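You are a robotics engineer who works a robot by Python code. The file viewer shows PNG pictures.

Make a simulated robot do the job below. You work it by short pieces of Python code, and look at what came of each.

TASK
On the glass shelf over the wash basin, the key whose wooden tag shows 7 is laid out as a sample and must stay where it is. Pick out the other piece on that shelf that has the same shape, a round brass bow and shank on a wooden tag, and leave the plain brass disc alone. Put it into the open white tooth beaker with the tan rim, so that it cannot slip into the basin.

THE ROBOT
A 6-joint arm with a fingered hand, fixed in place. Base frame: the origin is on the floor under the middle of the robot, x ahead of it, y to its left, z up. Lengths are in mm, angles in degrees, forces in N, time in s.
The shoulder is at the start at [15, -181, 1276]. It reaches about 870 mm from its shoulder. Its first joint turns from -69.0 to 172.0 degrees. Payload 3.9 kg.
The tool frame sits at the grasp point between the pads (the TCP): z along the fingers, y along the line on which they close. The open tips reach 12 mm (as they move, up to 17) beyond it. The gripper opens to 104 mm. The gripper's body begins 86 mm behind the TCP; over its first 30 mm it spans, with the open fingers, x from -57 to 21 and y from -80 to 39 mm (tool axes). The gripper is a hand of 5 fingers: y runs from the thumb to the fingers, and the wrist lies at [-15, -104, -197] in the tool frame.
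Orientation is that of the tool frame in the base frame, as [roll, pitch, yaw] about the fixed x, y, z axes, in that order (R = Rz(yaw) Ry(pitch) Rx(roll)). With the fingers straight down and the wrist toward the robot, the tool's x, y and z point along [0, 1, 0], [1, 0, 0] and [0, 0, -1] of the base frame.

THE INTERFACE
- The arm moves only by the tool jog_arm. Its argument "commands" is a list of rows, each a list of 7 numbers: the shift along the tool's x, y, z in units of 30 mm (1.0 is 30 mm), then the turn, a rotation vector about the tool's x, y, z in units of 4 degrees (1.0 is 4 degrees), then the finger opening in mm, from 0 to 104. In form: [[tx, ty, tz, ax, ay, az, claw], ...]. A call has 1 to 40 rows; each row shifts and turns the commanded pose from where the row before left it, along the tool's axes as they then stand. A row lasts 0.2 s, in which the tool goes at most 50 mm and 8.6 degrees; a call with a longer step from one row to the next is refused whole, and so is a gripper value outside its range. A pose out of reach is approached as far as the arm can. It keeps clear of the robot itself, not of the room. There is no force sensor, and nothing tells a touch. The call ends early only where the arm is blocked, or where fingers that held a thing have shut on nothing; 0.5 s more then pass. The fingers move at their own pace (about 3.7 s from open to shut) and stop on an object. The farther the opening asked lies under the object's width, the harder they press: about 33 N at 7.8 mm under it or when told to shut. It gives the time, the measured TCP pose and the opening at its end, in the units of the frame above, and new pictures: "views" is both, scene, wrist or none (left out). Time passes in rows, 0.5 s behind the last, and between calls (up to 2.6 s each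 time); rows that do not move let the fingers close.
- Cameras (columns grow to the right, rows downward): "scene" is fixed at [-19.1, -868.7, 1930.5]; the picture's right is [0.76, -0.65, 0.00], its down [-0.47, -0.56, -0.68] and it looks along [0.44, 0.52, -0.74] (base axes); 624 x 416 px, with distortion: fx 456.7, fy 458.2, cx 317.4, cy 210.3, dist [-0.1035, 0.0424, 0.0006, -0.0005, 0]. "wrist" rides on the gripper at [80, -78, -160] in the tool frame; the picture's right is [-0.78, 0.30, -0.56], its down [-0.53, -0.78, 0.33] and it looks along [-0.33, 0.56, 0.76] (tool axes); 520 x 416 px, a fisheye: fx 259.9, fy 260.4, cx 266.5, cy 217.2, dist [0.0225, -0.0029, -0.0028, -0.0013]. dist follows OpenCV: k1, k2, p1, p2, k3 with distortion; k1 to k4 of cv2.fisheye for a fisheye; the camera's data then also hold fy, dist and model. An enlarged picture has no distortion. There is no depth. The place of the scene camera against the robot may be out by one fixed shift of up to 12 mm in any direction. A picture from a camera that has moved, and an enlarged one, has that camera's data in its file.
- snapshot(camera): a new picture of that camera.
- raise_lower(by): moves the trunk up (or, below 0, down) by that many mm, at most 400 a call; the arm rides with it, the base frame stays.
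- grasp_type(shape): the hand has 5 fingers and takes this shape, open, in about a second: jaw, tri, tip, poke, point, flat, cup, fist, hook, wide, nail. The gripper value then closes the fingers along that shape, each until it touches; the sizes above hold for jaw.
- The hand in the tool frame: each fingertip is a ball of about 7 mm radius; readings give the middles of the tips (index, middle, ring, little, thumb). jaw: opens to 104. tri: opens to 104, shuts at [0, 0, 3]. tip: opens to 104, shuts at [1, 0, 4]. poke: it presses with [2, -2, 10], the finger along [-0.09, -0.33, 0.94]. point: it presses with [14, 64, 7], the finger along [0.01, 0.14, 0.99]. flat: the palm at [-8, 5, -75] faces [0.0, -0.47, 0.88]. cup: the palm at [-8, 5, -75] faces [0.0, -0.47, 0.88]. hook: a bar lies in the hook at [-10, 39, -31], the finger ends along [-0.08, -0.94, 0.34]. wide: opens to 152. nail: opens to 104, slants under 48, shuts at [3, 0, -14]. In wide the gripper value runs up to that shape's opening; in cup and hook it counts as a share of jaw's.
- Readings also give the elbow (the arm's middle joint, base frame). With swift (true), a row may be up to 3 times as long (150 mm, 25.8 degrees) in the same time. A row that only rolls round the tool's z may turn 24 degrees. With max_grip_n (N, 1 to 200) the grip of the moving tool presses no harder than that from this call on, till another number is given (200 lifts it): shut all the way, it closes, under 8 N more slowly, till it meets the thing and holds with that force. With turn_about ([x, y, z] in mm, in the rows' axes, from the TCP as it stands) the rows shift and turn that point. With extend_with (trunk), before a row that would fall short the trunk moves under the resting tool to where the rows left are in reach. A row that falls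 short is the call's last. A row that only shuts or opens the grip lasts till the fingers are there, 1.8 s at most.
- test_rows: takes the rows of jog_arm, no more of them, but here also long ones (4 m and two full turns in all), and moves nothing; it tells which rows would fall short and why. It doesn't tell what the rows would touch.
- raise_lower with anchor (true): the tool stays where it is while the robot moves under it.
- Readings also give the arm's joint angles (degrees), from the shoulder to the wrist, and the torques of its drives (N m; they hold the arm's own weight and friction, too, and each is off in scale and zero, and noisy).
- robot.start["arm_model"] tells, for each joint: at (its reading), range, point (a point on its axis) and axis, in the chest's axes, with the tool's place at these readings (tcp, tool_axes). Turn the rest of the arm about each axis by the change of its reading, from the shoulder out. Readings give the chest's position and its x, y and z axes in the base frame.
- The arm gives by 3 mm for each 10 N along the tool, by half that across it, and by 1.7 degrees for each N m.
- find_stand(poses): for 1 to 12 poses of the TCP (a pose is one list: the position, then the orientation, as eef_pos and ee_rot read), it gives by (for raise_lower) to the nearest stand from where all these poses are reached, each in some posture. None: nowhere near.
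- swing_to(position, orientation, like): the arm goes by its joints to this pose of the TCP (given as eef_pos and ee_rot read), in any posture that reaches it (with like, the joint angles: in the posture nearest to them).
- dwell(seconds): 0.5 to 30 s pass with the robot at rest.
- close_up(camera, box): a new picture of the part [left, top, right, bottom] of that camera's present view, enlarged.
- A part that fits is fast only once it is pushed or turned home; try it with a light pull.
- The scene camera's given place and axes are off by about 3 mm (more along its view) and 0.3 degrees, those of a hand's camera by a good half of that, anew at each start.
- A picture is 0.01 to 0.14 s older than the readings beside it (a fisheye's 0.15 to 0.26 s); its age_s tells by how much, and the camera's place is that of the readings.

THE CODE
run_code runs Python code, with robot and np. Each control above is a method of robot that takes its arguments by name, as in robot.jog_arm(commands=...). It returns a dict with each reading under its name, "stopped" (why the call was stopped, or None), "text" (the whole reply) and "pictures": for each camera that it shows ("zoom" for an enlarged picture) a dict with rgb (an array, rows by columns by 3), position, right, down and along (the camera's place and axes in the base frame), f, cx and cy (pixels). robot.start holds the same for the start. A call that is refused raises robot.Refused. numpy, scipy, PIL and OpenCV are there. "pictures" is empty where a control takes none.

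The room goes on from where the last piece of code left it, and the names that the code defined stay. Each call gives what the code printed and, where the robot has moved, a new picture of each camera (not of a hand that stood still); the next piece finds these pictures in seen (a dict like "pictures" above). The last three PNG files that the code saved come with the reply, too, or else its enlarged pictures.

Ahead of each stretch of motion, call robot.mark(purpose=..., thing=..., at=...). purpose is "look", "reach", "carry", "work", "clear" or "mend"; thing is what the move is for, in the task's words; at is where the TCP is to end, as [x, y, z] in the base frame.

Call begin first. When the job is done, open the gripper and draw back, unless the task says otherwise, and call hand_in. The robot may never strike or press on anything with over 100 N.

Request:
begin()

```text
The code runs in /workdir/runs/start0.
t: 0.0
eef_pos: [275.2, -388.4, 1532.4]
ee_rot: [180.0, 0.0, 90.0]
gripper_width: 103.7
shape: jaw
fingertips: [[6.6, 57.8, 3.2], [-11.0, 59.7, 3.8], [-28.2, 58.9, 0.0], [-43.5, 57.1, -19.0], [0.8, -59.7, 2.0]]
joint angles: [23.8, 142.0, 0.0, 72.6, -36.7, 89.7, 169.3]
joint torques: [1.64, 9.53, -0.08, -4.19, 0.85, -0.8, 0.05]
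elbow: [-58.7, -384.6, 1525.6]
trunk travel left (down, up): [-379.0, 78.0]
chest position: [-27.4, -4.5, 1275.4]
chest axes: [[0.9999, 0.0001, -0.0166], [0.0, 1.0, 0.0035], [0.0166, -0.0035, 0.9999]]
at 0 s; pictures: scene, wrist
```

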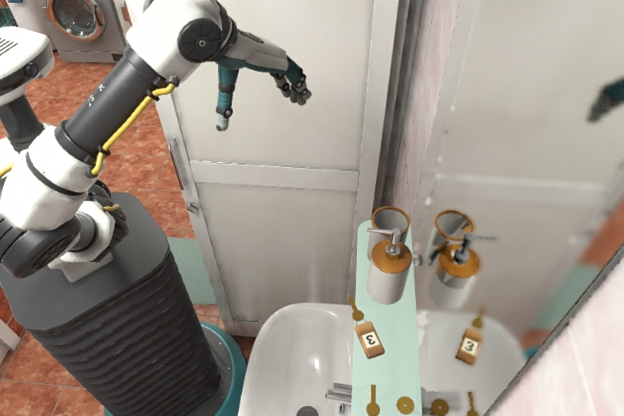

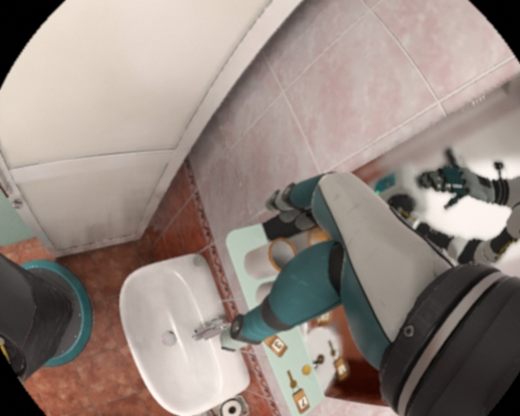

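```python
print(robot.start.keys())
print(robot.start['arm_model'])
for k,p in robot.start['pictures'].items():
    print(k,{a:b for a,b in p.items() if a!='rgb'})
z1=robot.close_up(camera='scene',box=[320,280,460,416])
z2=robot.close_up(camera='scene',box=[340,190,460,310])
z3=robot.close_up(camera='wrist',box=[240,310,360,416])
for z in (z1,z2,z3):
    print({a:(b if a!='rgb' else b.shape) for a,b in z['pictures']['zoom'].items()})
```

```text
dict_keys(['stopped', 'text', 't', 'eef_pos', 'ee_rot', 'gripper_width', 'shape', 'fingertips', 'joint angles', 'joint torques', 'elbow', 'trunk travel left (down, up)', 'chest position', 'chest axes', 'pictures', 'arm_model'])
{'at': [23.78, 142.01, 0.0, 72.59, -36.74, 89.66, 169.3], 'range': [[-66.0, 170.0], [-23.0, 147.0], [0.0, 0.0], [2.0, 144.0], [-164.0, 164.0], [-115.0, 115.0], [-172.0, 172.0]], 'point': [[40.8, -107.1, 1.5], [40.8, -176.8, 1.7], [9.3, -237.6, 73.5], [-36.8, -379.6, 253.2], [21.4, -414.7, 328.5], [190.9, -391.5, 459.0], [224.7, -391.8, 415.6]], 'axis': [[-0.0001, -1.0, 0.0035], [-0.9154, -0.0014, -0.4026], [0.0, 0.0, 0.0], [-0.2478, 0.7901, 0.5606], [0.7784, -0.1821, 0.6007], [0.1465, 0.9833, 0.1083], [0.6151, -0.0048, -0.7885]], 'slides': [False, False, False, False, False, False, False], 'tcp': [298.6, -377.7, 263.4], 'tool_axes': [[0.0002, 1.0, -0.006], [0.9999, -0.0001, 0.0167], [0.0167, -0.006, -0.9998]]}
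scene {'position': array([ -19.1, -868.7, 1930.5]), 'right': array([ 0.7639, -0.6453,  0.    ]), 'down': array([-0.4745, -0.5616, -0.6778]), 'along': array([ 0.4374,  0.5178, -0.7352]), 'f': 456.7, 'cx': 317.4, 'cy': 210.3, 'fy': 458.2, 'dist': array([-0.1035,  0.0424,  0.0006, -0.0005,  0.    ]), 'model': 'radial', 'age_s': 0.052}
wrist {'position': array([ 197.7, -307.8, 1690.1]), 'right': array([ 0.296 , -0.7768,  0.5559]), 'down': array([-0.7766, -0.5345, -0.3335]), 'along': array([ 0.5561, -0.333 , -0.7615]), 'f': 259.9, 'cx': 266.5, 'cy': 217.2, 'fy': 260.4, 'dist': array([ 0.0225, -0.0029, -0.0028, -0.0013]), 'model': 'fisheye', 'age_s': 0.169}
{'position': array([ -19.1, -868.7, 1930.5]), 'right': array([ 0.7639, -0.6453,  0.    ]), 'down': array([-0.4745, -0.5616, -0.6778]), 'along': array([ 0.4374,  0.5178, -0.7352]), 'f': 1338.7, 'cx': 92.9, 'cy': -204.3, 'age_s': 0.052, 'rgb': (414, 624, 3)}
{'position': array([ -19.1, -868.7, 1930.5]), 'right': array([ 0.7639, -0.6453,  0.    ]), 'down': array([-0.4745, -0.5616, -0.6778]), 'along': array([ 0.4374,  0.5178, -0.7352]), 'f': 1558.7, 'cx': 26.3, 'cy': 69.7, 'age_s': 0.052, 'rgb': (414, 624, 3)}
{'position': array([ 197.7, -307.8, 1690.1]), 'right': array([ 0.296 , -0.7768,  0.5559]), 'down': array([-0.7766, -0.5345, -0.3335]), 'along': array([ 0.5561, -0.333 , -0.7615]), 'f': 834.4, 'cx': 116.7, 'cy': -310.9, 'age_s': 0.169, 'rgb': (520, 520, 3)}
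at 0 s; pictures: 002_zoom.png, 003_zoom.png, 004_zoom.png
```

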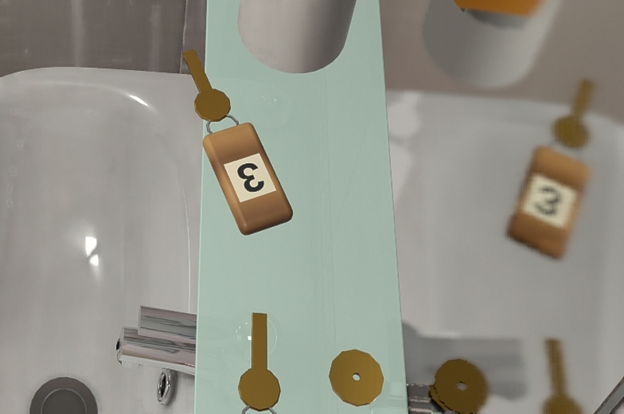

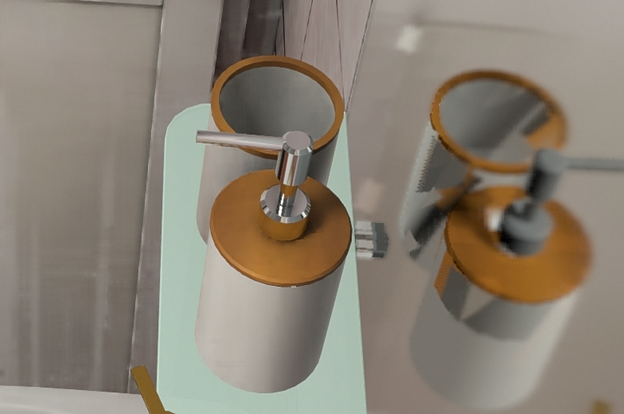

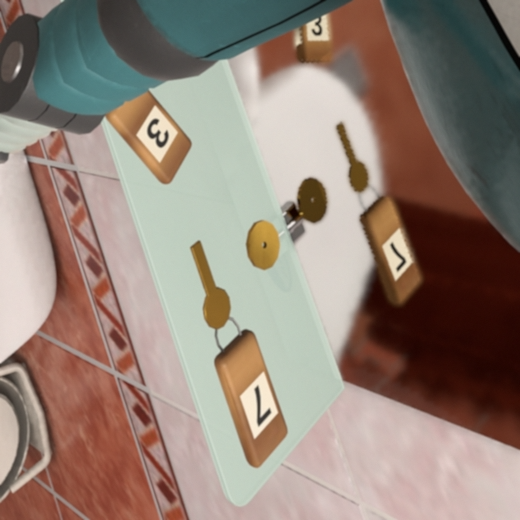

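```python
import cv2
from PIL import Image
def ray(p,u,v):
    m=p.get('model'); f=p['f']; fy=p.get('fy',f)
    K=np.array([[f,0,p['cx']],[0,fy,p['cy']],[0,0,1.]])
    pt=np.array([[[u,v]]],float)
    if m=='fisheye': x,y=cv2.fisheye.undistortPoints(pt,K,np.array(p['dist']))[0,0]
    elif m=='radial': x,y=cv2.undistortPoints(pt,K,np.array(p['dist']))[0,0]
    else: x,y=(u-p['cx'])/f,(v-p['cy'])/fy
    d=x*p['right']+y*p['down']+p['along']
    return np.array(p['position']),d/np.linalg.norm(d)
def tri(*rs):
    A=np.zeros((3,3));b=np.zeros(3)
    for o,d in rs:
        M=np.eye(3)-np.outer(d,d);A+=M;b+=M@o
    X=np.linalg.solve(A,b)
    return X,[round(float(np.linalg.norm(np.cross(X-o,d))),2) for o,d in rs]
def onz(p,u,v,z):
    o,d=ray(p,u,v);return o+d*(z-o[2])/d[2]
def proj(p,X):
    X=np.atleast_2d(X)-p['position']
    c=np.stack([X@p['right'],X@p['down'],X@p['along']],1)
    m=p.get('model'); f=p['f']; fy=p.get('fy',f)
    K=np.array([[f,0,p['cx']],[0,fy,p['cy']],[0,0,1.]])
    if m=='fisheye': return cv2.fisheye.projectPoints(c[None],np.zeros(3),np.zeros(3),K,np.array(p['dist']))[0][0]
    return cv2.projectPoints(c,np.zeros(3),np.zeros(3),K,np.array(p['dist']) if m=='radial' else np.zeros(5))[0][:,0]
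Z1,Z2,Z3=[z['pictures']['zoom'] for z in (z1,z2,z3)]
np.set_printoptions(precision=1,suppress=True)
for n,a,b in [('disc',(356,377),(264,244)),('tip7',(260,313),(195,243)),('bow7',(259,389),(216,307)),('label3',(250,178),(157,133))]:
    print(n,tri(ray(Z1,*a),ray(Z3,*b)))
z4=robot.close_up(camera='scene',box=[335,293,405,363])
z5=robot.close_up(camera='wrist',box=[220,215,320,315])
z6=robot.close_up(camera='scene',box=[355,195,425,265])
Z4,Z5,Z6=[z['pictures']['zoom'] for z in (z4,z5,z6)]
```

```text
disc (array([ 249.7, -764.3, 1201.4]), [1.32, 1.32])
tip7 (array([ 234.8, -707.5, 1201.8]), [1.35, 1.35])
bow7 (array([ 207. , -735.3, 1200.1]), [0.92, 0.92])
label3 (array([ 281.5, -650.9, 1213.2]), [1.66, 1.66])
at 0 s; pictures: 005_zoom.png, 006_zoom.png, 007_zoom.png
```

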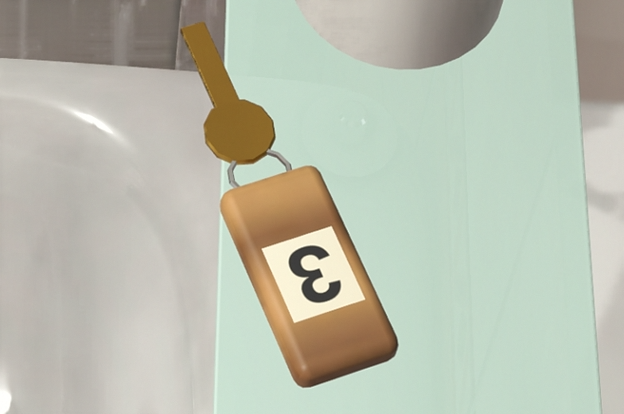

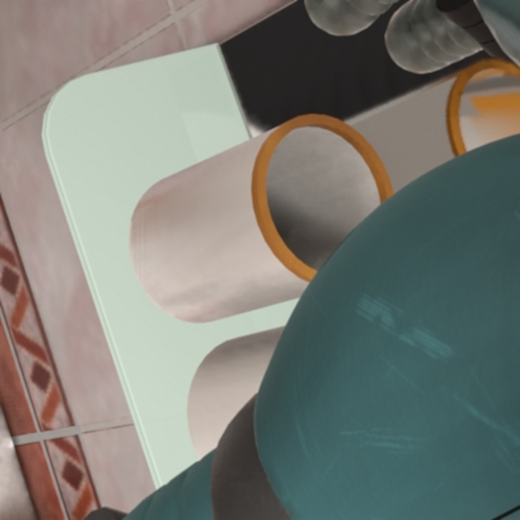

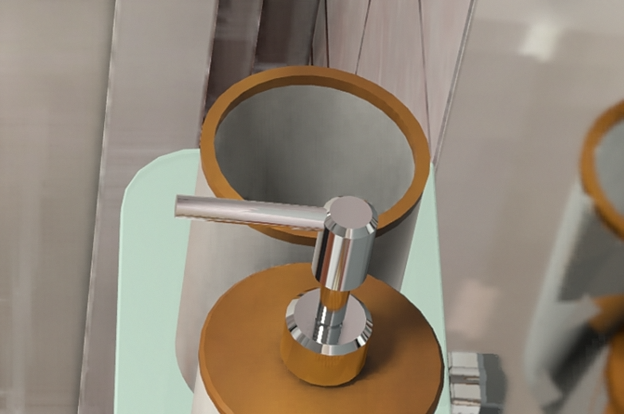

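```python
from scipy.optimize import least_squares
for n,uv,z in [('tagTL',(222,193),1209),('tagTR',(316,165),1209),('tagBR',(399,348),1207),('tagBL',(300,383),1207),('lab1',(262,248),1213),('lab2',(331,226),1213),('lab3',(365,299),1213),('lab4',(294,322),1213),('bow',(240,130),1201),('tip',(193,24),1201),('bowL',(204,130),1201),('bowR',(275,130),1201),('ringL',(229,170),1203),('ringR',(290,165),1203)]:
    print(n,onz(Z4,*uv,z))
for n,uv in [('front1',(207,0)),('front2',(195,413)),('back1',(381,0)),('back2',(408,413)),('disp base',(297,73))]:
    print(n,onz(Z1,*uv,1199))
for n,uv in [('end back',(219,44)),('end',(90,74)),('front',(50,140)),('front',(163,480)),('back',(250,135)),('beakerbase',(130,240))]:
    print(n,onz(Z5,*uv,1199))
for n,uv in [('end back',(343,385)),('end',(245,500)),('front',(225,480))]:
    print(n,onz(Z3,*uv,1199))
# beaker rim
ptsS=[(200,148),(208,115),(232,86),(270,69),(310,65),(355,74),(395,96),(421,127),(430,165),(420,198),(395,224),(210,185),(300,243)]
ptsW=[(252,185),(257,155),(275,128),(310,114),(345,124),(373,150),(391,185),(258,220),(275,253),(305,280)]
def res(x):
    r=[]
    for p,pts in ((Z6,ptsS),(Z5,ptsW)):
        for uv in pts:
            r.append(np.linalg.norm(onz(p,*uv,x[2])[:2]-x[:2])-x[3])
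    return r
s=least_squares(res,[430,-520,1300,35]);print('rim',s.x,np.array(s.fun))
for uv in [(216,150),(414,160),(310,84)]: print(np.linalg.norm(onz(Z6,*uv,s.x[2])[:2]-s.x[:2]))
for z in (1290,1300,1310,1320,1330): print(z,onz(Z2,281,227,z), np.linalg.norm(onz(Z2,210,225,z)-onz(Z2,352,230,z)))
for z in (1350,1360,1370,1380): print(z,onz(Z6,350,211,z),onz(Z6,177,205,z-6))
print(onz(Z2,196,340,1199),onz(Z2,324,345,1199),onz(Z2,260,393,1199))
```

```text
tagTL [ 282.8 -613.  1209. ]
tagTR [ 311.1 -624.6 1209. ]
tagBR [ 288.8 -681.4 1207. ]
tagBL [ 259.4 -670.4 1207. ]
lab1 [ 277.9 -635.  1213. ]
lab2 [ 298.5 -643.2 1213. ]
lab3 [ 289.6 -666.  1213. ]
lab4 [ 268.8 -657.8 1213. ]
bow [ 305.3 -598.1 1201. ]
tip [ 320.1 -560.7 1201. ]
bowL [ 296.7 -590.8 1201. ]
bowR [ 313.6 -605.1 1201. ]
ringL [ 292.3 -606.6 1203. ]
ringR [ 307.8 -617.4 1203. ]
front1 [ 356.  -539.8 1199. ]
front2 [ 174.2 -722.4 1199. ]
back1 [ 442.7 -612.9 1199. ]
back2 [ 259.1 -794.  1199. ]
disp base [ 361.5 -615.5 1199. ]
end back [ 532.  -517.6 1199. ]
end [ 478.6 -463.3 1199. ]
front [ 439.8 -459.  1199. ]
front [ 332.7 -565.5 1199. ]
back [ 497.7 -550.4 1199. ]
beakerbase [ 418.4 -511.7 1199. ]
end back [ 191.4 -854.5 1199. ]
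end [ 122.5 -785.  1199. ]
front [ 128.5 -767.2 1199. ]
rim [ 430.9 -536.3 1308.9   35.7] [-4.2 -2.5  0.4  2.9  4.6  5.5  5.6  4.7  3.1  1.6  0.2 -4.6 -2.2  1.6
 -0.5 -3.4 -6.3 -7.4 -6.6 -4.3  3.1  4.1  4.5]
26.592938785535576
34.11269398040162
32.03306799300689
1290 [ 390.8 -585.2 1290. ] 72.30775342184099
1300 [ 384.4 -589.6 1300. ] 71.17882674858814
1310 [ 378.  -594.1 1310. ] 70.04990007533533
1320 [ 371.6 -598.5 1320. ] 68.92097340208257
1330 [ 365.2 -602.9 1330. ] 67.79204672882985
1350 [ 397.2 -580.3 1350. ] [ 365.5 -543.9 1344. ]
1360 [ 390.1 -585.3 1360. ] [ 358.9 -549.5 1354. ]
1370 [ 382.9 -590.3 1370. ] [ 352.4 -555.  1364. ]
1380 [ 375.7 -595.2 1380. ] [ 345.8 -560.6 1374. ]
[ 356.9 -568.3 1199. ] [ 408.3 -616.  1199. ] [ 359.7 -614.3 1199. ]
at 0 s; pictures: none, as the robot has not moved
```

```python
for p,pts in ((Z6,ptsS),(Z5,ptsW)):
    for z in (1290,1300,1310,1320):
        P=np.array([onz(p,*uv,z)[:2] for uv in pts])
        s=least_squares(lambda x:np.linalg.norm(P-x[:2],axis=1)-x[2],[430,-530,35])
        print(z,s.x,s.fun)
print({a:b for a,b in Z5.items() if a!='rgb'})
print({a:b for a,b in Z6.items() if a!='rgb'})
def draw(p,pts,name):
    im=np.ascontiguousarray(p['rgb']).copy()
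    for u,v in pts: cv2.circle(im,(int(round(u)),int(round(v))),2,(255,0,0),-1)
    Image.fromarray(im).save(name)
draw(Z5,ptsW,'a.png');draw(Z6,ptsS,'b.png')
```

```text
1290 [ 449.8 -526.3   37. ] [-0.7 -0.9 -0.1  0.4  0.7  0.6  0.2 -0.3 -0.7 -0.6 -0.   0.1  1.5]
1300 [ 442.5 -531.6   36.4] [-0.7 -0.9 -0.1  0.4  0.7  0.5  0.2 -0.3 -0.7 -0.6 -0.   0.1  1.5]
1310 [ 435.2 -537.    35.8] [-0.7 -0.9 -0.1  0.3  0.7  0.5  0.2 -0.3 -0.7 -0.6 -0.   0.1  1.5]
1320 [ 427.9 -542.3   35.3] [-0.7 -0.9 -0.1  0.3  0.7  0.5  0.2 -0.3 -0.7 -0.6 -0.   0.1  1.5]
1290 [ 436.1 -547.6   36.2] [ 0.3  0.2 -0.1 -0.2 -0.2 -0.1  0.4  0.1 -0.1 -0.3]
1300 [ 430.2 -541.6   35.2] [ 0.3  0.2 -0.1 -0.2 -0.2 -0.1  0.4  0.1 -0.1 -0.3]
1310 [ 424.2 -535.7   34.3] [ 0.3  0.2 -0.1 -0.2 -0.2 -0.1  0.4  0.1 -0.1 -0.3]
1320 [ 418.3 -529.7   33.4] [ 0.3  0.2 -0.1 -0.2 -0.2 -0.1  0.4  0.1 -0.1 -0.3]
{'position': array([ 197.7, -307.8, 1690.1]), 'right': array([ 0.3, -0.8,  0.6]), 'down': array([-0.8, -0.5, -0.3]), 'along': array([ 0.6, -0.3, -0.8]), 'f': 1275.3, 'cx': 241.3, 'cy': 11.1, 'age_s': 0.169}
{'position': array([ -19.1, -868.7, 1930.5]), 'right': array([ 0.8, -0.6,  0. ]), 'down': array([-0.5, -0.6, -0.7]), 'along': array([ 0.4,  0.5, -0.7]), 'f': 2690.4, 'cx': -118.2, 'cy': 90.4, 'age_s': 0.052}
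at 0 s; pictures: a.png, b.png
```

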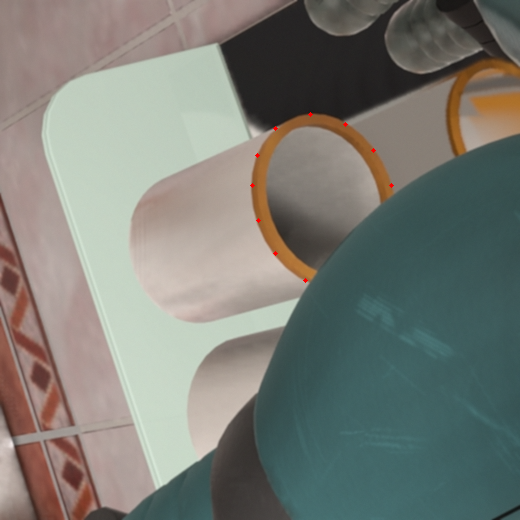

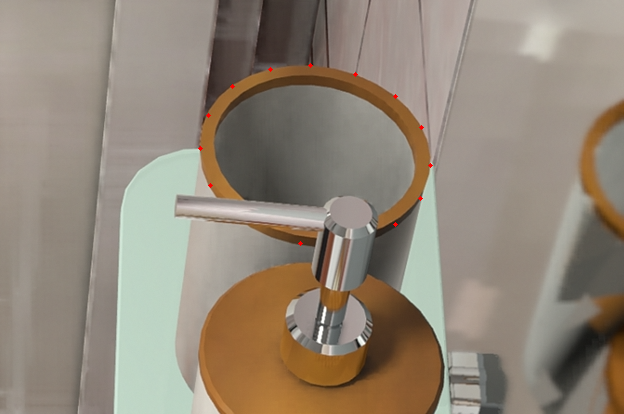

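```python
from scipy.spatial.transform import Rotation as Ro, Slerp
am=robot.start['arm_model']
CH=np.array(robot.start['chest position']);CA=np.array(robot.start['chest axes']).T
def fk(q,CH=CH,CA=CA,allp=False):
    R=np.eye(3);t=np.zeros(3);pts=[]
    for i in range(7):
        a=np.array(am['axis'][i]);p=np.array(am['point'][i])
        pts.append(CH+CA@(R@p+t))
        if np.linalg.norm(a)<.5: continue
        Ri=Ro.from_rotvec(a/np.linalg.norm(a)*np.radians(q[i]-am['at'][i])).as_matrix()
        t=t+R@(p-Ri@p);R=R@Ri
    P=CH+CA@(R@np.array(am['tcp'])+t);M=CA@R@np.array(am['tool_axes']).T
    return (P,M,np.array(pts)) if allp else (P,M)
q0=np.array(robot.start['joint angles'])
print(fk(q0,allp=True))
idx=[0,1,3,4,5,6]
def ik(P,M,qi,CH=CH):
    def r(x):
        q=np.zeros(7);q[idx]=x;p,m=fk(q,CH)
        return np.r_[p-P,200*Ro.from_matrix(m@M.T).as_rotvec()]
    s=least_squares(r,np.array(qi)[idx]);q=np.zeros(7);q[idx]=s.x
    return q,np.linalg.norm(s.fun)
def Rm(e): return Ro.from_euler('xyz',e,degrees=True).as_matrix()
def eul(M): return Ro.from_matrix(M).as_euler('xyz',degrees=True)
def rot(ax,a): return Ro.from_rotvec(np.array(ax,float)/np.linalg.norm(ax)*np.radians(a)).as_matrix()
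R0=Rm(robot.start['ee_rot']);P0=np.array(robot.start['eef_pos'])
Rg=Rm([180,0,68.3]);Pg=np.array([282,-654,1208.])
def follow(wps,q,n=6,pr=True):
    for (Pa,Ra),(Pb,Rb) in zip(wps[:-1],wps[1:]):
        sl=Slerp([0,1],Ro.from_matrix([Ra,Rb]))
        for t in np.linspace(0,1,n+1)[1:]:
            q,e=ik(Pa+(Pb-Pa)*t,sl(t).as_matrix(),q)
            if pr: 
                pts=fk(q,allp=True)[2]
                print(round(t,2),q,round(e,1),'elbow',pts[3],'wrist',pts[5])
    return q
Rr=np.array([[0,0,-1],[.7071,.7071,0],[.7071,-.7071,0]]).T
Pr=np.array([428,-537,1340.])
q=follow([(P0,R0),(Pg+[0,0,100],Rg),(Pg,Rg),(Pg+[0,0,100],Rg),(Pr+[0,0,100],Rr),(Pr,Rr)],q0,4)
S=robot.start['pictures']['scene'];W=robot.start['pictures']['wrist']
def sn(X): X=np.array(X);return np.array([(X[...,0]+X[...,1])/2**.5,(1050-X[...,0]+X[...,1])/2**.5,X[...,2]]).T
for uv in [(227,335),(258,336)]: print(sn(onz(S,*uv,0)))
for uv in [(57,256),(138,240)]: print(sn(onz(W,*uv,0)))
```

```text
(array([ 275.3, -382.9, 1532.5]), array([[-0.,  1., -0.],
       [ 1.,  0., -0.],
       [-0., -0., -1.]]), array([[  13.4, -111.6, 1275.8],
       [  13.4, -181.3, 1275.8],
       [ -16.9, -242.4, 1347.9],
       [ -60.1, -385. , 1527.8],
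       [  -0.6, -420.4, 1602. ],
       [ 171. , -397.6, 1729.8],
       [ 204. , -397.7, 1685.9]]))
0.25 [ 29.3 129.2   0.   75.1 -53.2  90.3 172.8] 0.0 elbow [ -59.5 -437.7 1474.2] wrist [ 171.5 -459.9 1673.6]
0.5 [ 37.  115.6   0.   75.2 -71.4  94.4 174.7] 0.0 elbow [ -46.4 -479.8 1409. ] wrist [ 173.2 -516.3 1617.5]
0.75 [  60.3   93.1    0.    72.9 -104.1  109.9  170.9] 0.0 elbow [  13.4 -511.7 1310.7] wrist [ 175.9 -572.7 1561.4]
1.0 [  54.3   92.3    0.    59.6 -109.   103.5  162.9] 17.8 elbow [  20.5 -511.9 1307.9] wrist [ 197.  -641.6 1520.3]
0.25 [  50.5   92.1    0.    57.5 -107.6  102.2  162. ] 30.0 elbow [  23.6 -512.  1306.6] wrist [ 209.9 -651.1 1504. ]
0.5 [  46.3   91.9    0.    55.3 -105.8  100.5  161. ] 41.2 elbow [  26.8 -512.  1304.7] wrist [ 222.3 -660.7 1485.5]
0.75 [  41.8   91.6    0.    53.1 -103.5   98.4  159.9] 51.3 elbow [  30.1 -512.1 1302.3] wrist [ 233.9 -670.3 1464.8]
1.0 [  36.9   91.3    0.    50.9 -100.9   96.   158.7] 60.3 elbow [  33.5 -512.1 1299.2] wrist [ 244.3 -679.7 1442. ]
0.25 [  41.8   91.6    0.    53.1 -103.5   98.4  159.9] 51.3 elbow [  30.1 -512.1 1302.3] wrist [ 233.9 -670.3 1464.8]
0.5 [  46.3   91.9    0.    55.3 -105.8  100.5  161. ] 41.2 elbow [  26.8 -512.  1304.7] wrist [ 222.3 -660.7 1485.5]
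0.75 [  50.5   92.1    0.    57.5 -107.6  102.2  162. ] 30.0 elbow [  23.6 -512.  1306.6] wrist [ 209.9 -651.1 1504. ]
1.0 [  54.3   92.3    0.    59.6 -109.   103.5  162.9] 17.8 elbow [  20.5 -511.9 1307.9] wrist [ 197.  -641.6 1520.3]
0.25 [  53.3   92.9    0.    75.8 -109.9   95.1  156.3] 26.9 elbow [  18.4 -511.8 1309.9] wrist [ 217.1 -559.8 1536.4]
0.5 [  51.5   93.7    0.    88.3 -111.2   84.3  147. ] 33.8 elbow [  15.8 -511.5 1312.7] wrist [ 227.1 -494.3 1532.1]
0.75 [  48.9   94.4    0.    95.8 -111.6   70.9  133.1] 40.2 elbow [  14.9 -511.3 1314.9] wrist [ 235.1 -455.3 1518.6]
1.0 [  46.    93.4    0.    96.5 -106.4   55.6  109.3] 44.4 elbow [  20.6 -511.6 1311. ] wrist [ 246.1 -449.2 1506.6]
0.25 [  42.8   94.3    0.    98.6 -109.7   55.4  114.2] 56.0 elbow [  19.4 -511.3 1314.1] wrist [ 257.2 -439.6 1491.3]
0.5 [  38.8   95.5    0.   101.3 -114.2   54.7  120.8] 66.6 elbow [  17.7 -510.7 1319.2] wrist [ 268.8 -428.  1471.9]
0.75 [  33.8   97.4    0.   104.9 -120.5   53.5  130. ] 76.0 elbow [  15.6 -509.5 1327.7] wrist [ 280.5 -414.1 1446.4]
1.0 [  27.4  100.3    0.   109.4 -129.7   52.4  142.9] 83.8 elbow [  14.  -506.9 1341.9] wrist [ 291.3 -398.4 1413. ]
[329.7 642.9   0. ]
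[338.1 498.5   0. ]
[323.  610.9  -0. ]
[312.5  67.9   0. ]
at 0 s; pictures: none, as the robot has not moved
```

```python
def pose(P,R): return [float(v) for v in P]+[float(v) for v in eul(R)]
print(robot.find_stand(poses=[pose(Pg,Rg)])['text'])
for yaw in (-60,-45,-30,-15,0,15,30,45):
    R=rot([0,0,1],yaw)@Rr
    print(yaw,robot.find_stand(poses=[pose(Pr,R),pose(Pr+[0,0,100],R)])['text'])
rng=np.random.default_rng(0)
lo=np.array(am['range'])[:,0];hi=np.array(am['range'])[:,1]
def allik(P,R,dz=0,n=25):
    out=[]
    for i in range(n):
        q,e=ik(P,R,rng.uniform(lo,hi),CH+[0,0,dz])
        q=(q+180)%360-180
        if e<.5 and np.all(q>=lo-3)&np.all(q<=hi+3) and not any(np.abs(q-o).max()<1 for o in out): out.append(q)
    return out
for dz in (70,0,-100,-200,-300):
    print(dz,'grasp',allik(Pg,Rg,dz,12),'rel',allik(Pr,Rr,dz,12))
```

```text
by: -200.0
code6:6: UserWarning: Gimbal lock detected. Setting third angle to zero since it is not possible to uniquely determine all angles.
  print(yaw,robot.find_stand(poses=[pose(Pr,R),pose(Pr+[0,0,100],R)])['text'])
-60 by: 0.0
-45 by: 0.0
-30 by: -100.0
-15 by: -200.0
0 by: -300.0
15 by: None
30 by: -200.0
45 by: None
70 grasp [] rel []
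0 grasp [] rel []
-100 grasp [] rel []
-200 grasp [array([ 22.7, 116.5,   0. ,  48.5, -71.6,  88.8, 160.5]), array([ 28.2, 117.8,   0. ,  74.6, 106.3, -86.6,   4.4])] rel [array([ 40.8, 105.7,   0. ,  89.4, -86. ,  40.5,  98.5]), array([  69.9,   77.5,    0. ,   90.2, -111.2,   69.2,   93.3]), array([ 49.2,  91.7,   0. , 113. ,  63.8, -55.8, -55.1]), array([ 62.4,  75. ,   0. , 112.4,  57.5, -72.5, -64.3])]
-300 grasp [array([148.6,  49.7,   0. ,  22.2, 152. , 114.1, 134.1]), array([ -6. , 139.2,   0. ,  28.3, 140. , -92.6, -19.3])] rel [array([ 102.2,   39.3,    0. ,   89.9,   31.1, -101. ,  -91.6]), array([ 25.5, 134.2,   0. ,  95.7, 103.8, -23.8, -60.2]), array([ 22.3, 127.9,   0. ,  73.9, -45.6,  31.1,  78.8]), array([ 103.8,   52.4,    0. ,   74.4, -137.1,   91.3,   77.4])]
at 0 s; pictures: scene, wrist
```

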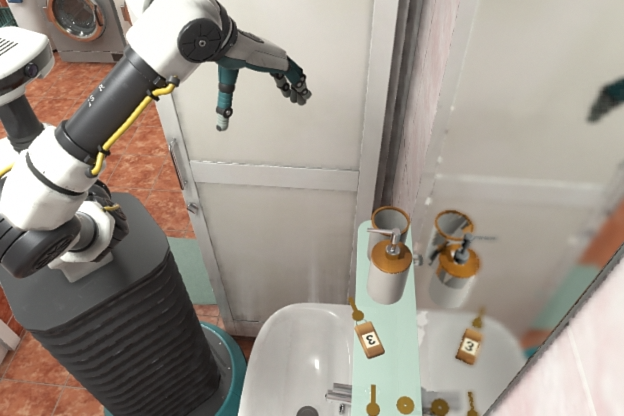

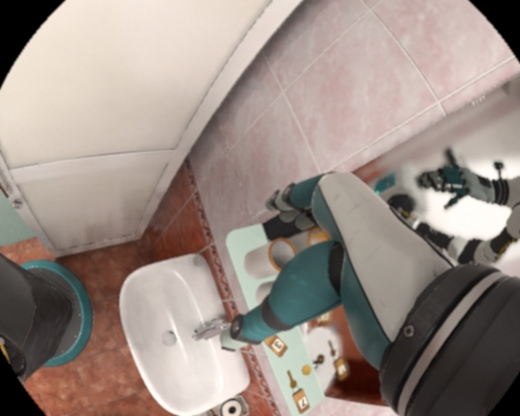

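```python
def xyz(s,n,z): return np.array([(s*2**.5+1050-n*2**.5)/2,(s*2**.5-1050+n*2**.5)/2,z])
def path_q(wps,q,dz,n=6):
    out=[];es=[]
    for (Pa,Ra),(Pb,Rb) in zip(wps[:-1],wps[1:]):
        sl=Slerp([0,1],Ro.from_matrix([Ra,Rb]))
        for t in np.linspace(0,1,n+1)[1:]:
            q,e=ik(Pa+(Pb-Pa)*t,sl(t).as_matrix(),q,CH+[0,0,dz]);out.append(q);es.append(e)
    return np.array(out),np.array(es)
for dz in (-170,-200,-230):
  for yaw in (-30,-15,0):
    R=rot([0,0,1],yaw)@Rr@rot([0,1,0],6)
    Rmid=Slerp([0,1],Ro.from_matrix([Rg,R]))(.6).as_matrix()
    Q,E=path_q([(P0+[0,0,dz],R0),(Pg+[0,0,80],Rg),(Pg,Rg),(Pg+[0,0,60],Rg),(xyz(-170,180,1400),Rmid),(Pr+[0,0,95],R),(Pr,R)],q0,dz,4)
    print(dz,yaw,R[:,2].round(2),'err',E.max().round(1),'\n  min',Q.min(0),'max',Q.max(0),'\n  grasp',Q[7],'rel',Q[-1])
```

```text
-170 -30 [ 0.3 -1.  -0.1] err 0.0 
  min [   9.4  110.     0.    34.4 -111.9   40.3  141.9] max [ 31.7 146.9   0.   96.7 -46.3  92.8 167.9] 
  grasp [ 31.7 110.    0.   54.8 -81.7  90.7 163.7] rel [  17.1  138.6    0.    96.7 -111.9   45.   162.8]
-170 -15 [ 0.5 -0.9 -0.1] err 0.0 
  min [   9.4  110.     0.    34.4 -102.6   34.4  116.2] max [ 36.7 137.6   0.   95.6 -46.3  92.8 167.9] 
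  grasp [ 31.7 110.    0.   54.8 -81.7  90.7 163.7] rel [  29.7  120.9    0.    95.6 -102.6   41.   134.1]
-170 0 [ 0.7 -0.7 -0.1] err 0.0 
  min [  9.4 101.    0.   34.4 -89.7  35.6  85.5] max [ 44.3 135.1   0.   90.3 -46.3  92.8 167.9] 
  grasp [ 31.7 110.    0.   54.8 -81.7  90.7 163.7] rel [ 44.3 101.    0.   90.3 -89.7  48.6 101.6]
-200 -30 [ 0.3 -1.  -0.1] err 0.0 
  min [  -1.3  116.5    0.    20.1 -104.7   40.2  134.4] max [ 27.8 148.9   0.   91.3 -45.1  95.3 166.9] 
  grasp [ 22.7 116.5   0.   48.5 -71.6  88.8 160.5] rel [  16.1  141.7    0.    91.3 -104.7   42.8  156.9]
-200 -15 [ 0.5 -0.9 -0.1] err 0.0 
  min [ -1.3 116.5   0.   20.1 -93.5  34.4 109.3] max [ 32.6 141.6   0.   90.5 -45.1  95.3 166.9] 
  grasp [ 22.7 116.5   0.   48.5 -71.6  88.8 160.5] rel [ 26.1 126.9   0.   90.5 -93.5  37.3 129.9]
-200 0 [ 0.7 -0.7 -0.1] err 0.0 
  min [ -1.3 112.6   0.   20.1 -75.   35.7  79.9] max [ 36.8 136.3   0.   85.9 -41.1  95.3 166.9] 
  grasp [ 22.7 116.5   0.   48.5 -71.6  88.8 160.5] rel [ 34.3 112.6   0.   85.9 -75.   39.7  97.8]
-230 -30 [ 0.3 -1.  -0.1] err 8.3 
  min [-12.5 121.7   0.    3.1 -97.2  40.2 126.9] max [ 23.9 150.8   0.   85.7 -40.1 101.5 165.9] 
  grasp [ 14.8 121.7   0.   40.8 -63.   89.3 156.5] rel [ 14.8 144.2   0.   85.7 -97.2  41.2 150.3]
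-230 -15 [ 0.5 -0.9 -0.1] err 8.3 
  min [-12.5 121.7   0.    3.1 -84.1  34.4 102.5] max [ 28.4 145.1   0.   85.2 -40.1 101.5 165.9] 
  grasp [ 14.8 121.7   0.   40.8 -63.   89.3 156.5] rel [ 23.2 131.4   0.   85.2 -84.1  35.3 124.1]
-230 0 [ 0.7 -0.7 -0.1] err 8.3 
  min [-12.5 119.5   0.    3.1 -63.3  35.7  74.9] max [ 32.  140.4   0.   81.4 -32.1 101.5 165.9] 
  grasp [ 14.8 121.7   0.   40.8 -63.   89.3 156.5] rel [ 28.8 119.5   0.   81.4 -63.3  36.5  92.3]
at 0 s; pictures: none, as the robot has not moved
```

```python
robot.mark(purpose='reach',thing='the key with the wooden tag showing 3',at=[282,-654,1210])
r=robot.raise_lower(by=-190);print(r['text'])
r=robot.grasp_type(shape='tri');print(r['text'])
```

```text
t: 2.9
eef_pos: [276.5, -387.9, 1340.8]
ee_rot: [-180.0, 0.3, 90.0]
gripper_width: 103.7
shape: jaw
fingertips: [[6.6, 57.8, 3.2], [-11.0, 59.7, 3.8], [-28.2, 58.9, 0.0], [-43.5, 57.1, -19.0], [0.8, -59.7, 2.0]]
joint angles: [39.3, 142.0, 0.0, 72.8, -38.0, 95.1, 169.2]
joint torques: [-0.39, 8.88, -0.26, -3.44, 0.68, -0.88, 0.08]
elbow: [-37.4, -385.8, 1316.8]
trunk travel left (down, up): [-189.0, 268.0]
chest position: [20.0, -3.8, 1082.9]
chest axes: [[0.9826, 0.0006, -0.186], [0.0001, 1.0, 0.0034], [0.186, -0.0034, 0.9825]]
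t: 3.8
eef_pos: [276.8, -388.4, 1341.1]
ee_rot: [-180.0, 0.2, 90.0]
gripper_width: 102.2
shape: tri
fingertips: [[7.8, 57.8, 3.7], [-8.9, 59.0, 4.6], [-25.1, -7.1, -52.5], [-36.7, -9.8, -57.4], [0.9, -59.9, 2.0]]
joint angles: [39.5, 141.8, 0.0, 73.1, -38.2, 95.1, 169.4]
joint torques: [-0.22, 9.45, -0.37, -3.62, 0.77, -0.75, 0.01]
elbow: [-36.2, -386.3, 1316.9]
trunk travel left (down, up): [-189.0, 268.0]
chest position: [20.4, -3.9, 1082.9]
chest axes: [[0.9825, 0.0007, -0.1864], [0.0, 1.0, 0.0035], [0.1864, -0.0034, 0.9825]]
at 4 s; pictures: scene, wrist
```

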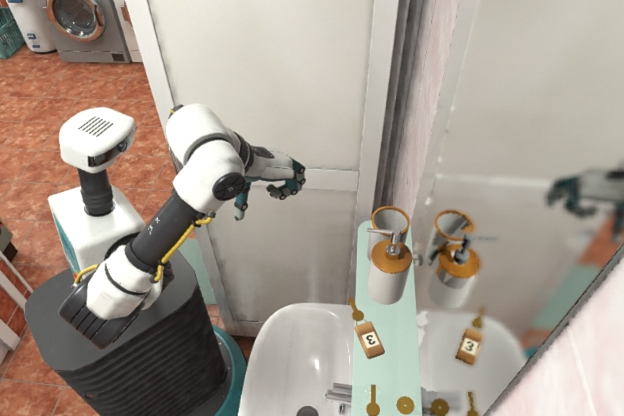

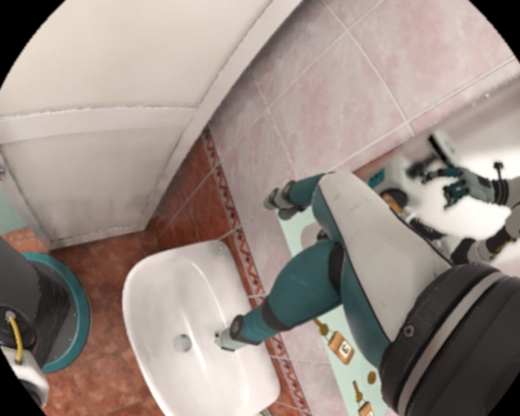

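```python
S1,W1=seen['scene'],seen['wrist']
CH=np.array(r['chest position']);CA=np.array(r['chest axes']).T
fk.__defaults__=(CH,CA,False);ik.__defaults__=(CH,)
q1=np.array(r['joint angles']);P1=np.array(r['eef_pos']);R1=Rm(r['ee_rot'])
print(fk(q1))
for yaw in (-30,-15,0):
    R=rot([0,0,1],yaw)@Rr@rot([0,1,0],6)
    Rmid=Slerp([0,1],Ro.from_matrix([Rg,R]))(.6).as_matrix()
    Q,E=path_q([(P1,R1),(Pg+[0,0,80],Rg),(Pg,Rg),(Pg+[0,0,60],Rg),(xyz(-170,180,1400),Rmid),(Pr+[0,0,95],R),(Pr,R)],q1,0,4)
    print(yaw,'err',E.max().round(1),'\n  min',Q.min(0),'max',Q.max(0),'\n  grasp',Q[7],'rel',Q[-1])
Z7=robot.close_up(camera='wrist',box=[295,305,395,415])['pictures']['zoom']
Z8=robot.close_up(camera='scene',box=[220,150,320,230])['pictures']['zoom']
Z9=robot.close_up(camera='wrist',box=[180,170,340,370])['pictures']['zoom']
T1=P1+np.array(r['fingertips'])@R1.T
Image.fromarray(Z7['rgb']).save('c.png')
draw(Z8,proj(Z8,T1),'a.png');draw(Z9,proj(Z9,T1),'b.png');print(proj(Z8,T1),proj(Z9,T1))
```

```text
(array([ 278.1, -382.8, 1343.4]), array([[ 0.,  1., -0.],
       [ 1., -0., -0.],
       [-0., -0., -1.]]))
-30 err 0.0 
  min [  21.9  112.6    0.    28.6 -106.7   44.4  133.6] max [ 47.1 145.9   0.   97.9 -48.2  98.9 167.2] 
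  grasp [ 47.1 112.6   0.   52.8 -83.1  96.9 160.5] rel [  37.1  135.3    0.    97.9 -106.7   49.9  151.5]
-15 err 0.0 
  min [ 21.9 112.6   0.   28.6 -98.1  40.5 110.1] max [ 50.1 140.2   0.   96.1 -48.2  98.9 167.2] 
  grasp [ 47.1 112.6   0.   52.8 -83.1  96.9 160.5] rel [ 49.9 118.2   0.   96.1 -98.1  49.4 125.3]
0 err 0.0 
  min [ 21.9 100.3   0.   28.6 -89.1  42.8  84.3] max [ 64.  135.2   0.   90.3 -48.2  98.9 167.2] 
  grasp [ 47.1 112.6   0.   52.8 -83.1  96.9 160.5] rel [ 64.  100.3   0.   90.3 -89.1  58.4  99.5]
[[433.  200.6]
 [464.8 226.1]
 [329.9 222.1]
 [343.7 234.8]
 [168.1 368. ]] [[292.7  80.6]
 [325.2 102.8]
 [442.  253.6]
 [485.3 280.3]
 [193.2 418.9]]
at 4 s; pictures: c.png, a.png, b.png
```

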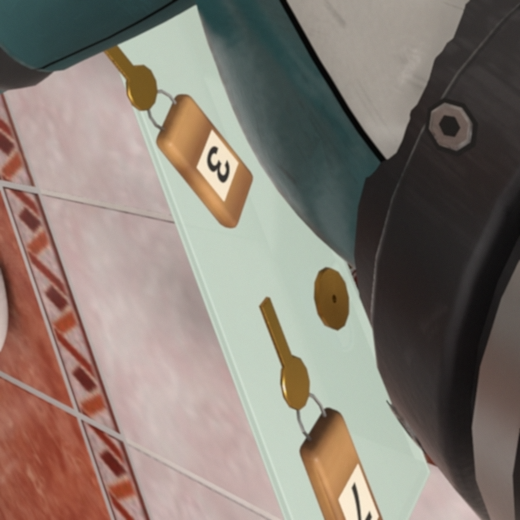

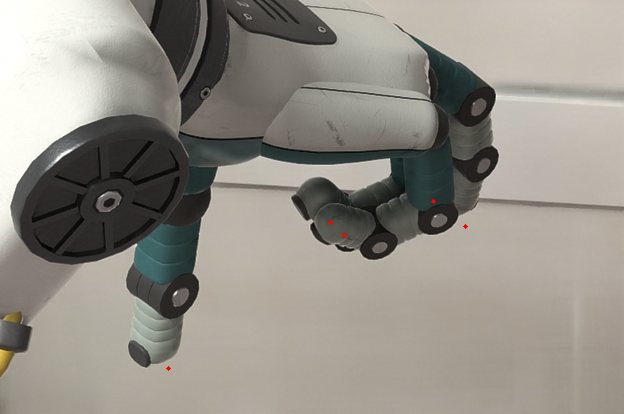

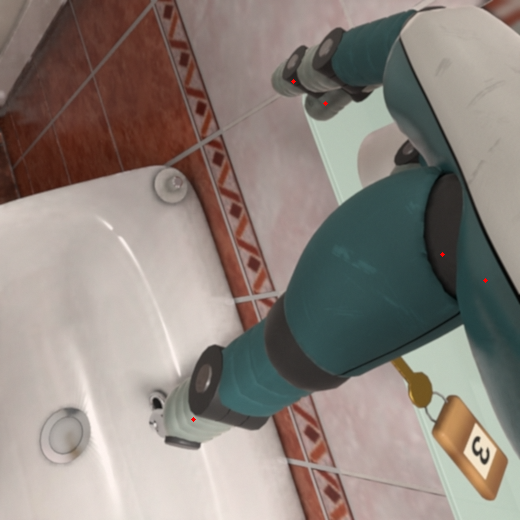

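```python
for n,a,b,c in [('disc',(356,377),(264,244),(334,298)),('tip7',(260,313),(195,243),(265,300)),('bow7',(259,389),(216,307),(295,381)),('label3',(250,178),(157,133),(218,163))]:
    print(n,tri(ray(Z7,*c),ray(Z3,*b)),tri(ray(Z7,*c),ray(Z1,*a)))
from scipy.interpolate import CubicSpline
from math import comb
def bez(C,t):
    C=np.array(C,float);n=len(C)-1
    return sum(comb(n,i)*t**i*(1-t)**(n-i)*C[i] for i in range(n+1))
def ease(n): t=np.linspace(0,1,n+1)[1:];return .3*t+.7*(3*t**2-2*t**3)
def rows_from(P,R,poses):
    rows=[]
    for Pn,Rn,g in poses:
        rows.append([float(v) for v in np.r_[R.T@(Pn-P)/30,Ro.from_matrix(R.T@Rn).as_rotvec(degrees=True)/4,g]]);P,R=Pn,Rn
    return rows
def box(a,b,n=6): return np.array(np.meshgrid(*[np.linspace(a[i],b[i],n) for i in range(3)])).reshape(3,-1).T
def dcyl(X,c,rad,z1): 
    return np.hypot(np.maximum(np.linalg.norm(X[:,:2]-c,axis=1)-rad,0),np.maximum(X[:,2]-z1,0)).min()
def clear(X):
    noz=np.linspace([381,-592,1366],[349,-555,1366],8)
    return np.array([dcyl(X,[380,-592],36,1310),np.linalg.norm(X[:,None]-noz,axis=2).min()-8,dcyl(X,[428,-537],36,1310),sn(X)[:,1].min()])
hand=np.vstack([box([-20,-50,-129],[24,60,11],10),box([-58,-80,-129],[21,42,-12],10)])
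Ppre=np.array([276,-654,1272.])
sl=Slerp([0,1],Ro.from_matrix([R1,Rg]))
poses=[(bez([P1,[230,-480,1325],[225,-640,1300],Ppre],t),sl(t).as_matrix(),54) for t in ease(16)]
for P,R,g in poses: print(P,clear(P+hand@R.T))
rows=rows_from(P1,R1,poses)
print(robot.test_rows(commands=rows)['text'])
```

```text
disc (array([ 248. , -760.5, 1204.7]), [0.05, 0.05]) (array([ 249.5, -764.6, 1202.5]), [1.13, 1.13])
tip7 (array([ 233.6, -705.2, 1203.9]), [0.22, 0.22]) (array([ 235. , -707.8, 1202.3]), [1.0, 1.0])
bow7 (array([ 206.3, -731.8, 1203.6]), [0.2, 0.2]) (array([ 207.1, -735.6, 1201.1]), [0.54, 0.54])
label3 (array([ 280.1, -649.7, 1213.8]), [0.3, 0.3]) (array([ 281.9, -651.2, 1213.1]), [1.3, 1.3])
[ 273.2 -395.9 1339.8] [123.9  98.5 112.5 198.8]
[ 267.9 -407.8 1337.7] [115.3  89.1 110.1 194.3]
[ 261.7 -424.2 1334.9] [104.6  77.9 105.  187.4]
[ 255.3 -444.7 1331.3] [ 92.9  66.8  97.6 177.8]
[ 249.3 -468.6 1327.1] [ 82.2  60.1  92.4 165.5]
[ 244.4 -495.1 1322.2] [ 68.9  50.2  91.4 150.9]
[ 241.1 -522.8 1316.8] [ 55.9  43.7  90.8 134.3]
[ 239.7 -550.3 1311. ] [ 49.6  40.4  88.8 116.5]
[ 240.4 -576.2 1305. ] [43.7 38.4 91.1 98.6]
[ 243.1 -599.1 1298.8] [36.8 47.  96.2 81.3]
[ 247.6 -618.1 1292.8] [ 34.9  57.5 102.1  65.5]
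[ 253.4 -632.7 1287.1] [ 35.8  63.4 106.9  52. ]
[ 259.9 -642.9 1282. ] [ 37.3  66.  109.9  40.9]
[ 266.4 -649.2 1277.6] [ 38.   66.9 111.   32.1]
[ 272.  -652.6 1274.2] [ 37.9  66.7 110.7  25.7]
[ 276. -654. 1272.] [ 37.4  66.  109.9  21.8]
every row is in reach
fingertips at the last pose, as now bent (base frame): [[333.0, -666.0, 1269.0], [327.0, -682.0, 1268.0], [260.0, -673.0, 1325.0], [254.0, -684.0, 1329.0], [220.0, -630.0, 1270.0]]
at 4 s; pictures: scene, wrist
```

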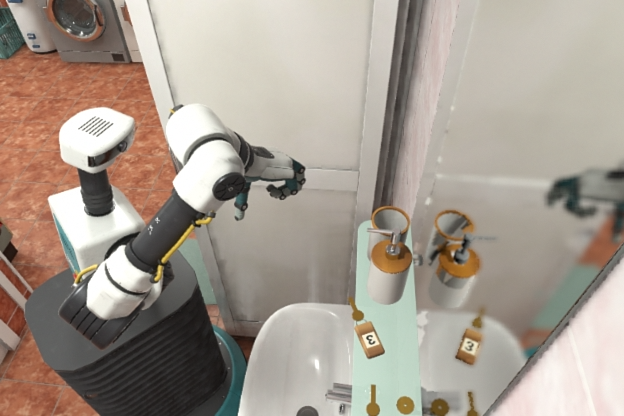

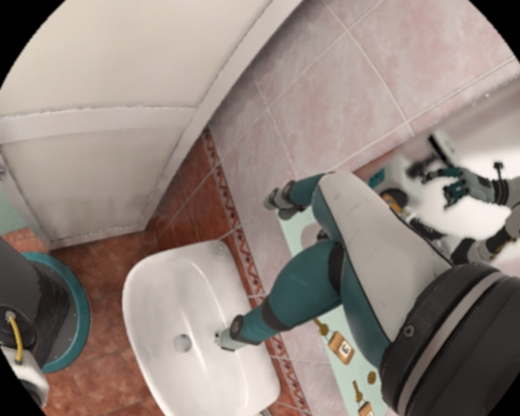

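```python
robot.mark(purpose='reach',thing='the key with the wooden tag showing 3',at=[279,-657,1212])
r=robot.jog_arm(commands=rows);print(r['text'])
P2=np.array(r['eef_pos']);R2=Rm(r['ee_rot'])
w=robot.snapshot(camera='wrist')['pictures']['wrist']
c=proj(w,[283,-645,1210])[0];print(c)
Z10=robot.close_up(camera='wrist',box=[int(c[0]-65),int(c[1]-65),int(c[0]+65),int(c[1]+65)])['pictures']['zoom']
Z11=robot.close_up(camera='scene',box=[310,250,490,390])['pictures']['zoom']
```

```text
t: 8.4
eef_pos: [275.6, -652.9, 1272.2]
ee_rot: [-179.9, -0.4, 68.3]
gripper_width: 53.7
shape: tri
fingertips: [[8.5, 33.3, 3.5], [-7.9, 34.0, 4.9], [-25.0, -7.1, -56.3], [-35.8, -7.6, -62.1], [-0.3, -35.0, 2.2]]
joint angles: [29.2, 125.0, 0.0, 37.1, -64.0, 96.6, 153.2]
joint torques: [1.74, 16.27, -0.1, -0.46, 0.87, -0.59, 0.0]
elbow: [28.2, -453.2, 1265.2]
joints allow a turn about the tool's z of: [10.0, -20.0]
trunk travel left (down, up): [-189.0, 268.0]
chest position: [20.0, -4.5, 1082.4]
chest axes: [[0.9824, 0.0008, -0.1865], [0.0, 1.0, 0.0044], [0.1865, -0.0043, 0.9824]]
[218.6 267.8]
at 8 s; pictures: scene, wrist, 028_zoom.png, 029_zoom.png
```

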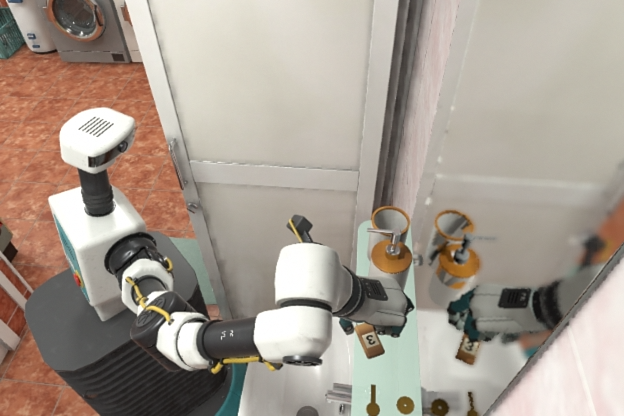

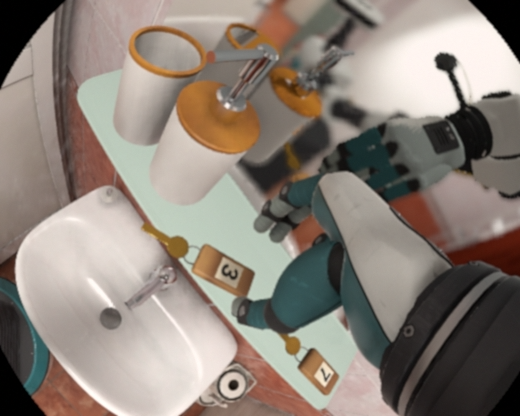

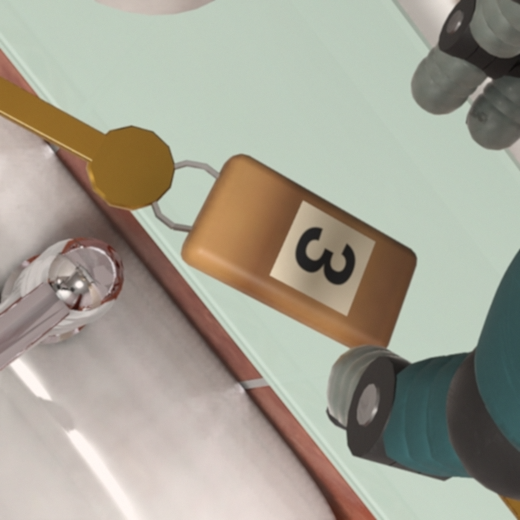

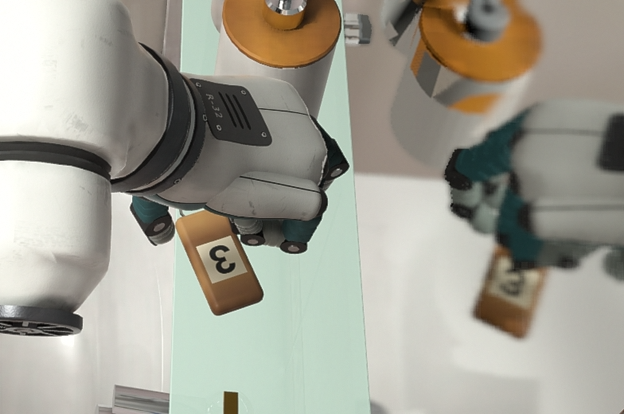

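```python
W2=seen['wrist']
T2=P2+np.array(r['fingertips'])@R2.T
print(proj(Z10,T2))
lab10=[(270,275),(303,201),(376,240),(347,316)]
lab4=[(262,248),(331,226),(365,299),(294,322)]
lab7=[(198,158),(212,128),(238,166),(224,196)]
for a,b,c in zip(lab10,lab4,lab7):
    print(tri(ray(Z10,*a),ray(Z4,*b)),tri(ray(Z10,*a),ray(Z7,*c)))
print('bow',tri(ray(Z10,131,167),ray(Z4,240,130)),tri(ray(Z10,131,167),ray(Z7,142,87)))
print('labc',tri(ray(Z10,324,258),ray(Z3,157,133)))
Z12=robot.close_up(camera='wrist',box=[105,10,245,150])['pictures']['zoom']
Z13=robot.close_up(camera='wrist',box=[130,190,270,330])['pictures']['zoom']
Z14=robot.close_up(camera='wrist',box=[270,325,355,410])['pictures']['zoom']
```

```text
[[445.1  82.3]
 [496.9 118.2]
 [723.7 266.9]
 [794.5 293.8]
 [376.5 389.3]]
(array([ 272.9, -637.6, 1221.6]), [1.37, 1.37]) (array([ 277.1, -642.9, 1206.9]), [2.8, 2.8])
(array([ 292.8, -645.5, 1221.1]), [1.94, 1.94]) (array([ 296. , -651.5, 1206.2]), [1.03, 1.03])
(array([ 285.1, -667.6, 1219.4]), [1.58, 1.58]) (array([ 286.3, -674.1, 1206.2]), [0.38, 0.38])
(array([ 264.7, -659.5, 1219.8]), [1.27, 1.27]) (array([ 267.4, -665.8, 1205.9]), [1.89, 1.89])
bow (array([ 296.6, -603.4, 1215.9]), [1.88, 1.88]) (array([ 300.8, -607.3, 1197.2]), [0.65, 0.65])
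labc (array([ 283.3, -664.9, 1192.7]), [0.18, 0.18])
at 8 s; pictures: 031_zoom.png, 032_zoom.png, 033_zoom.png
```

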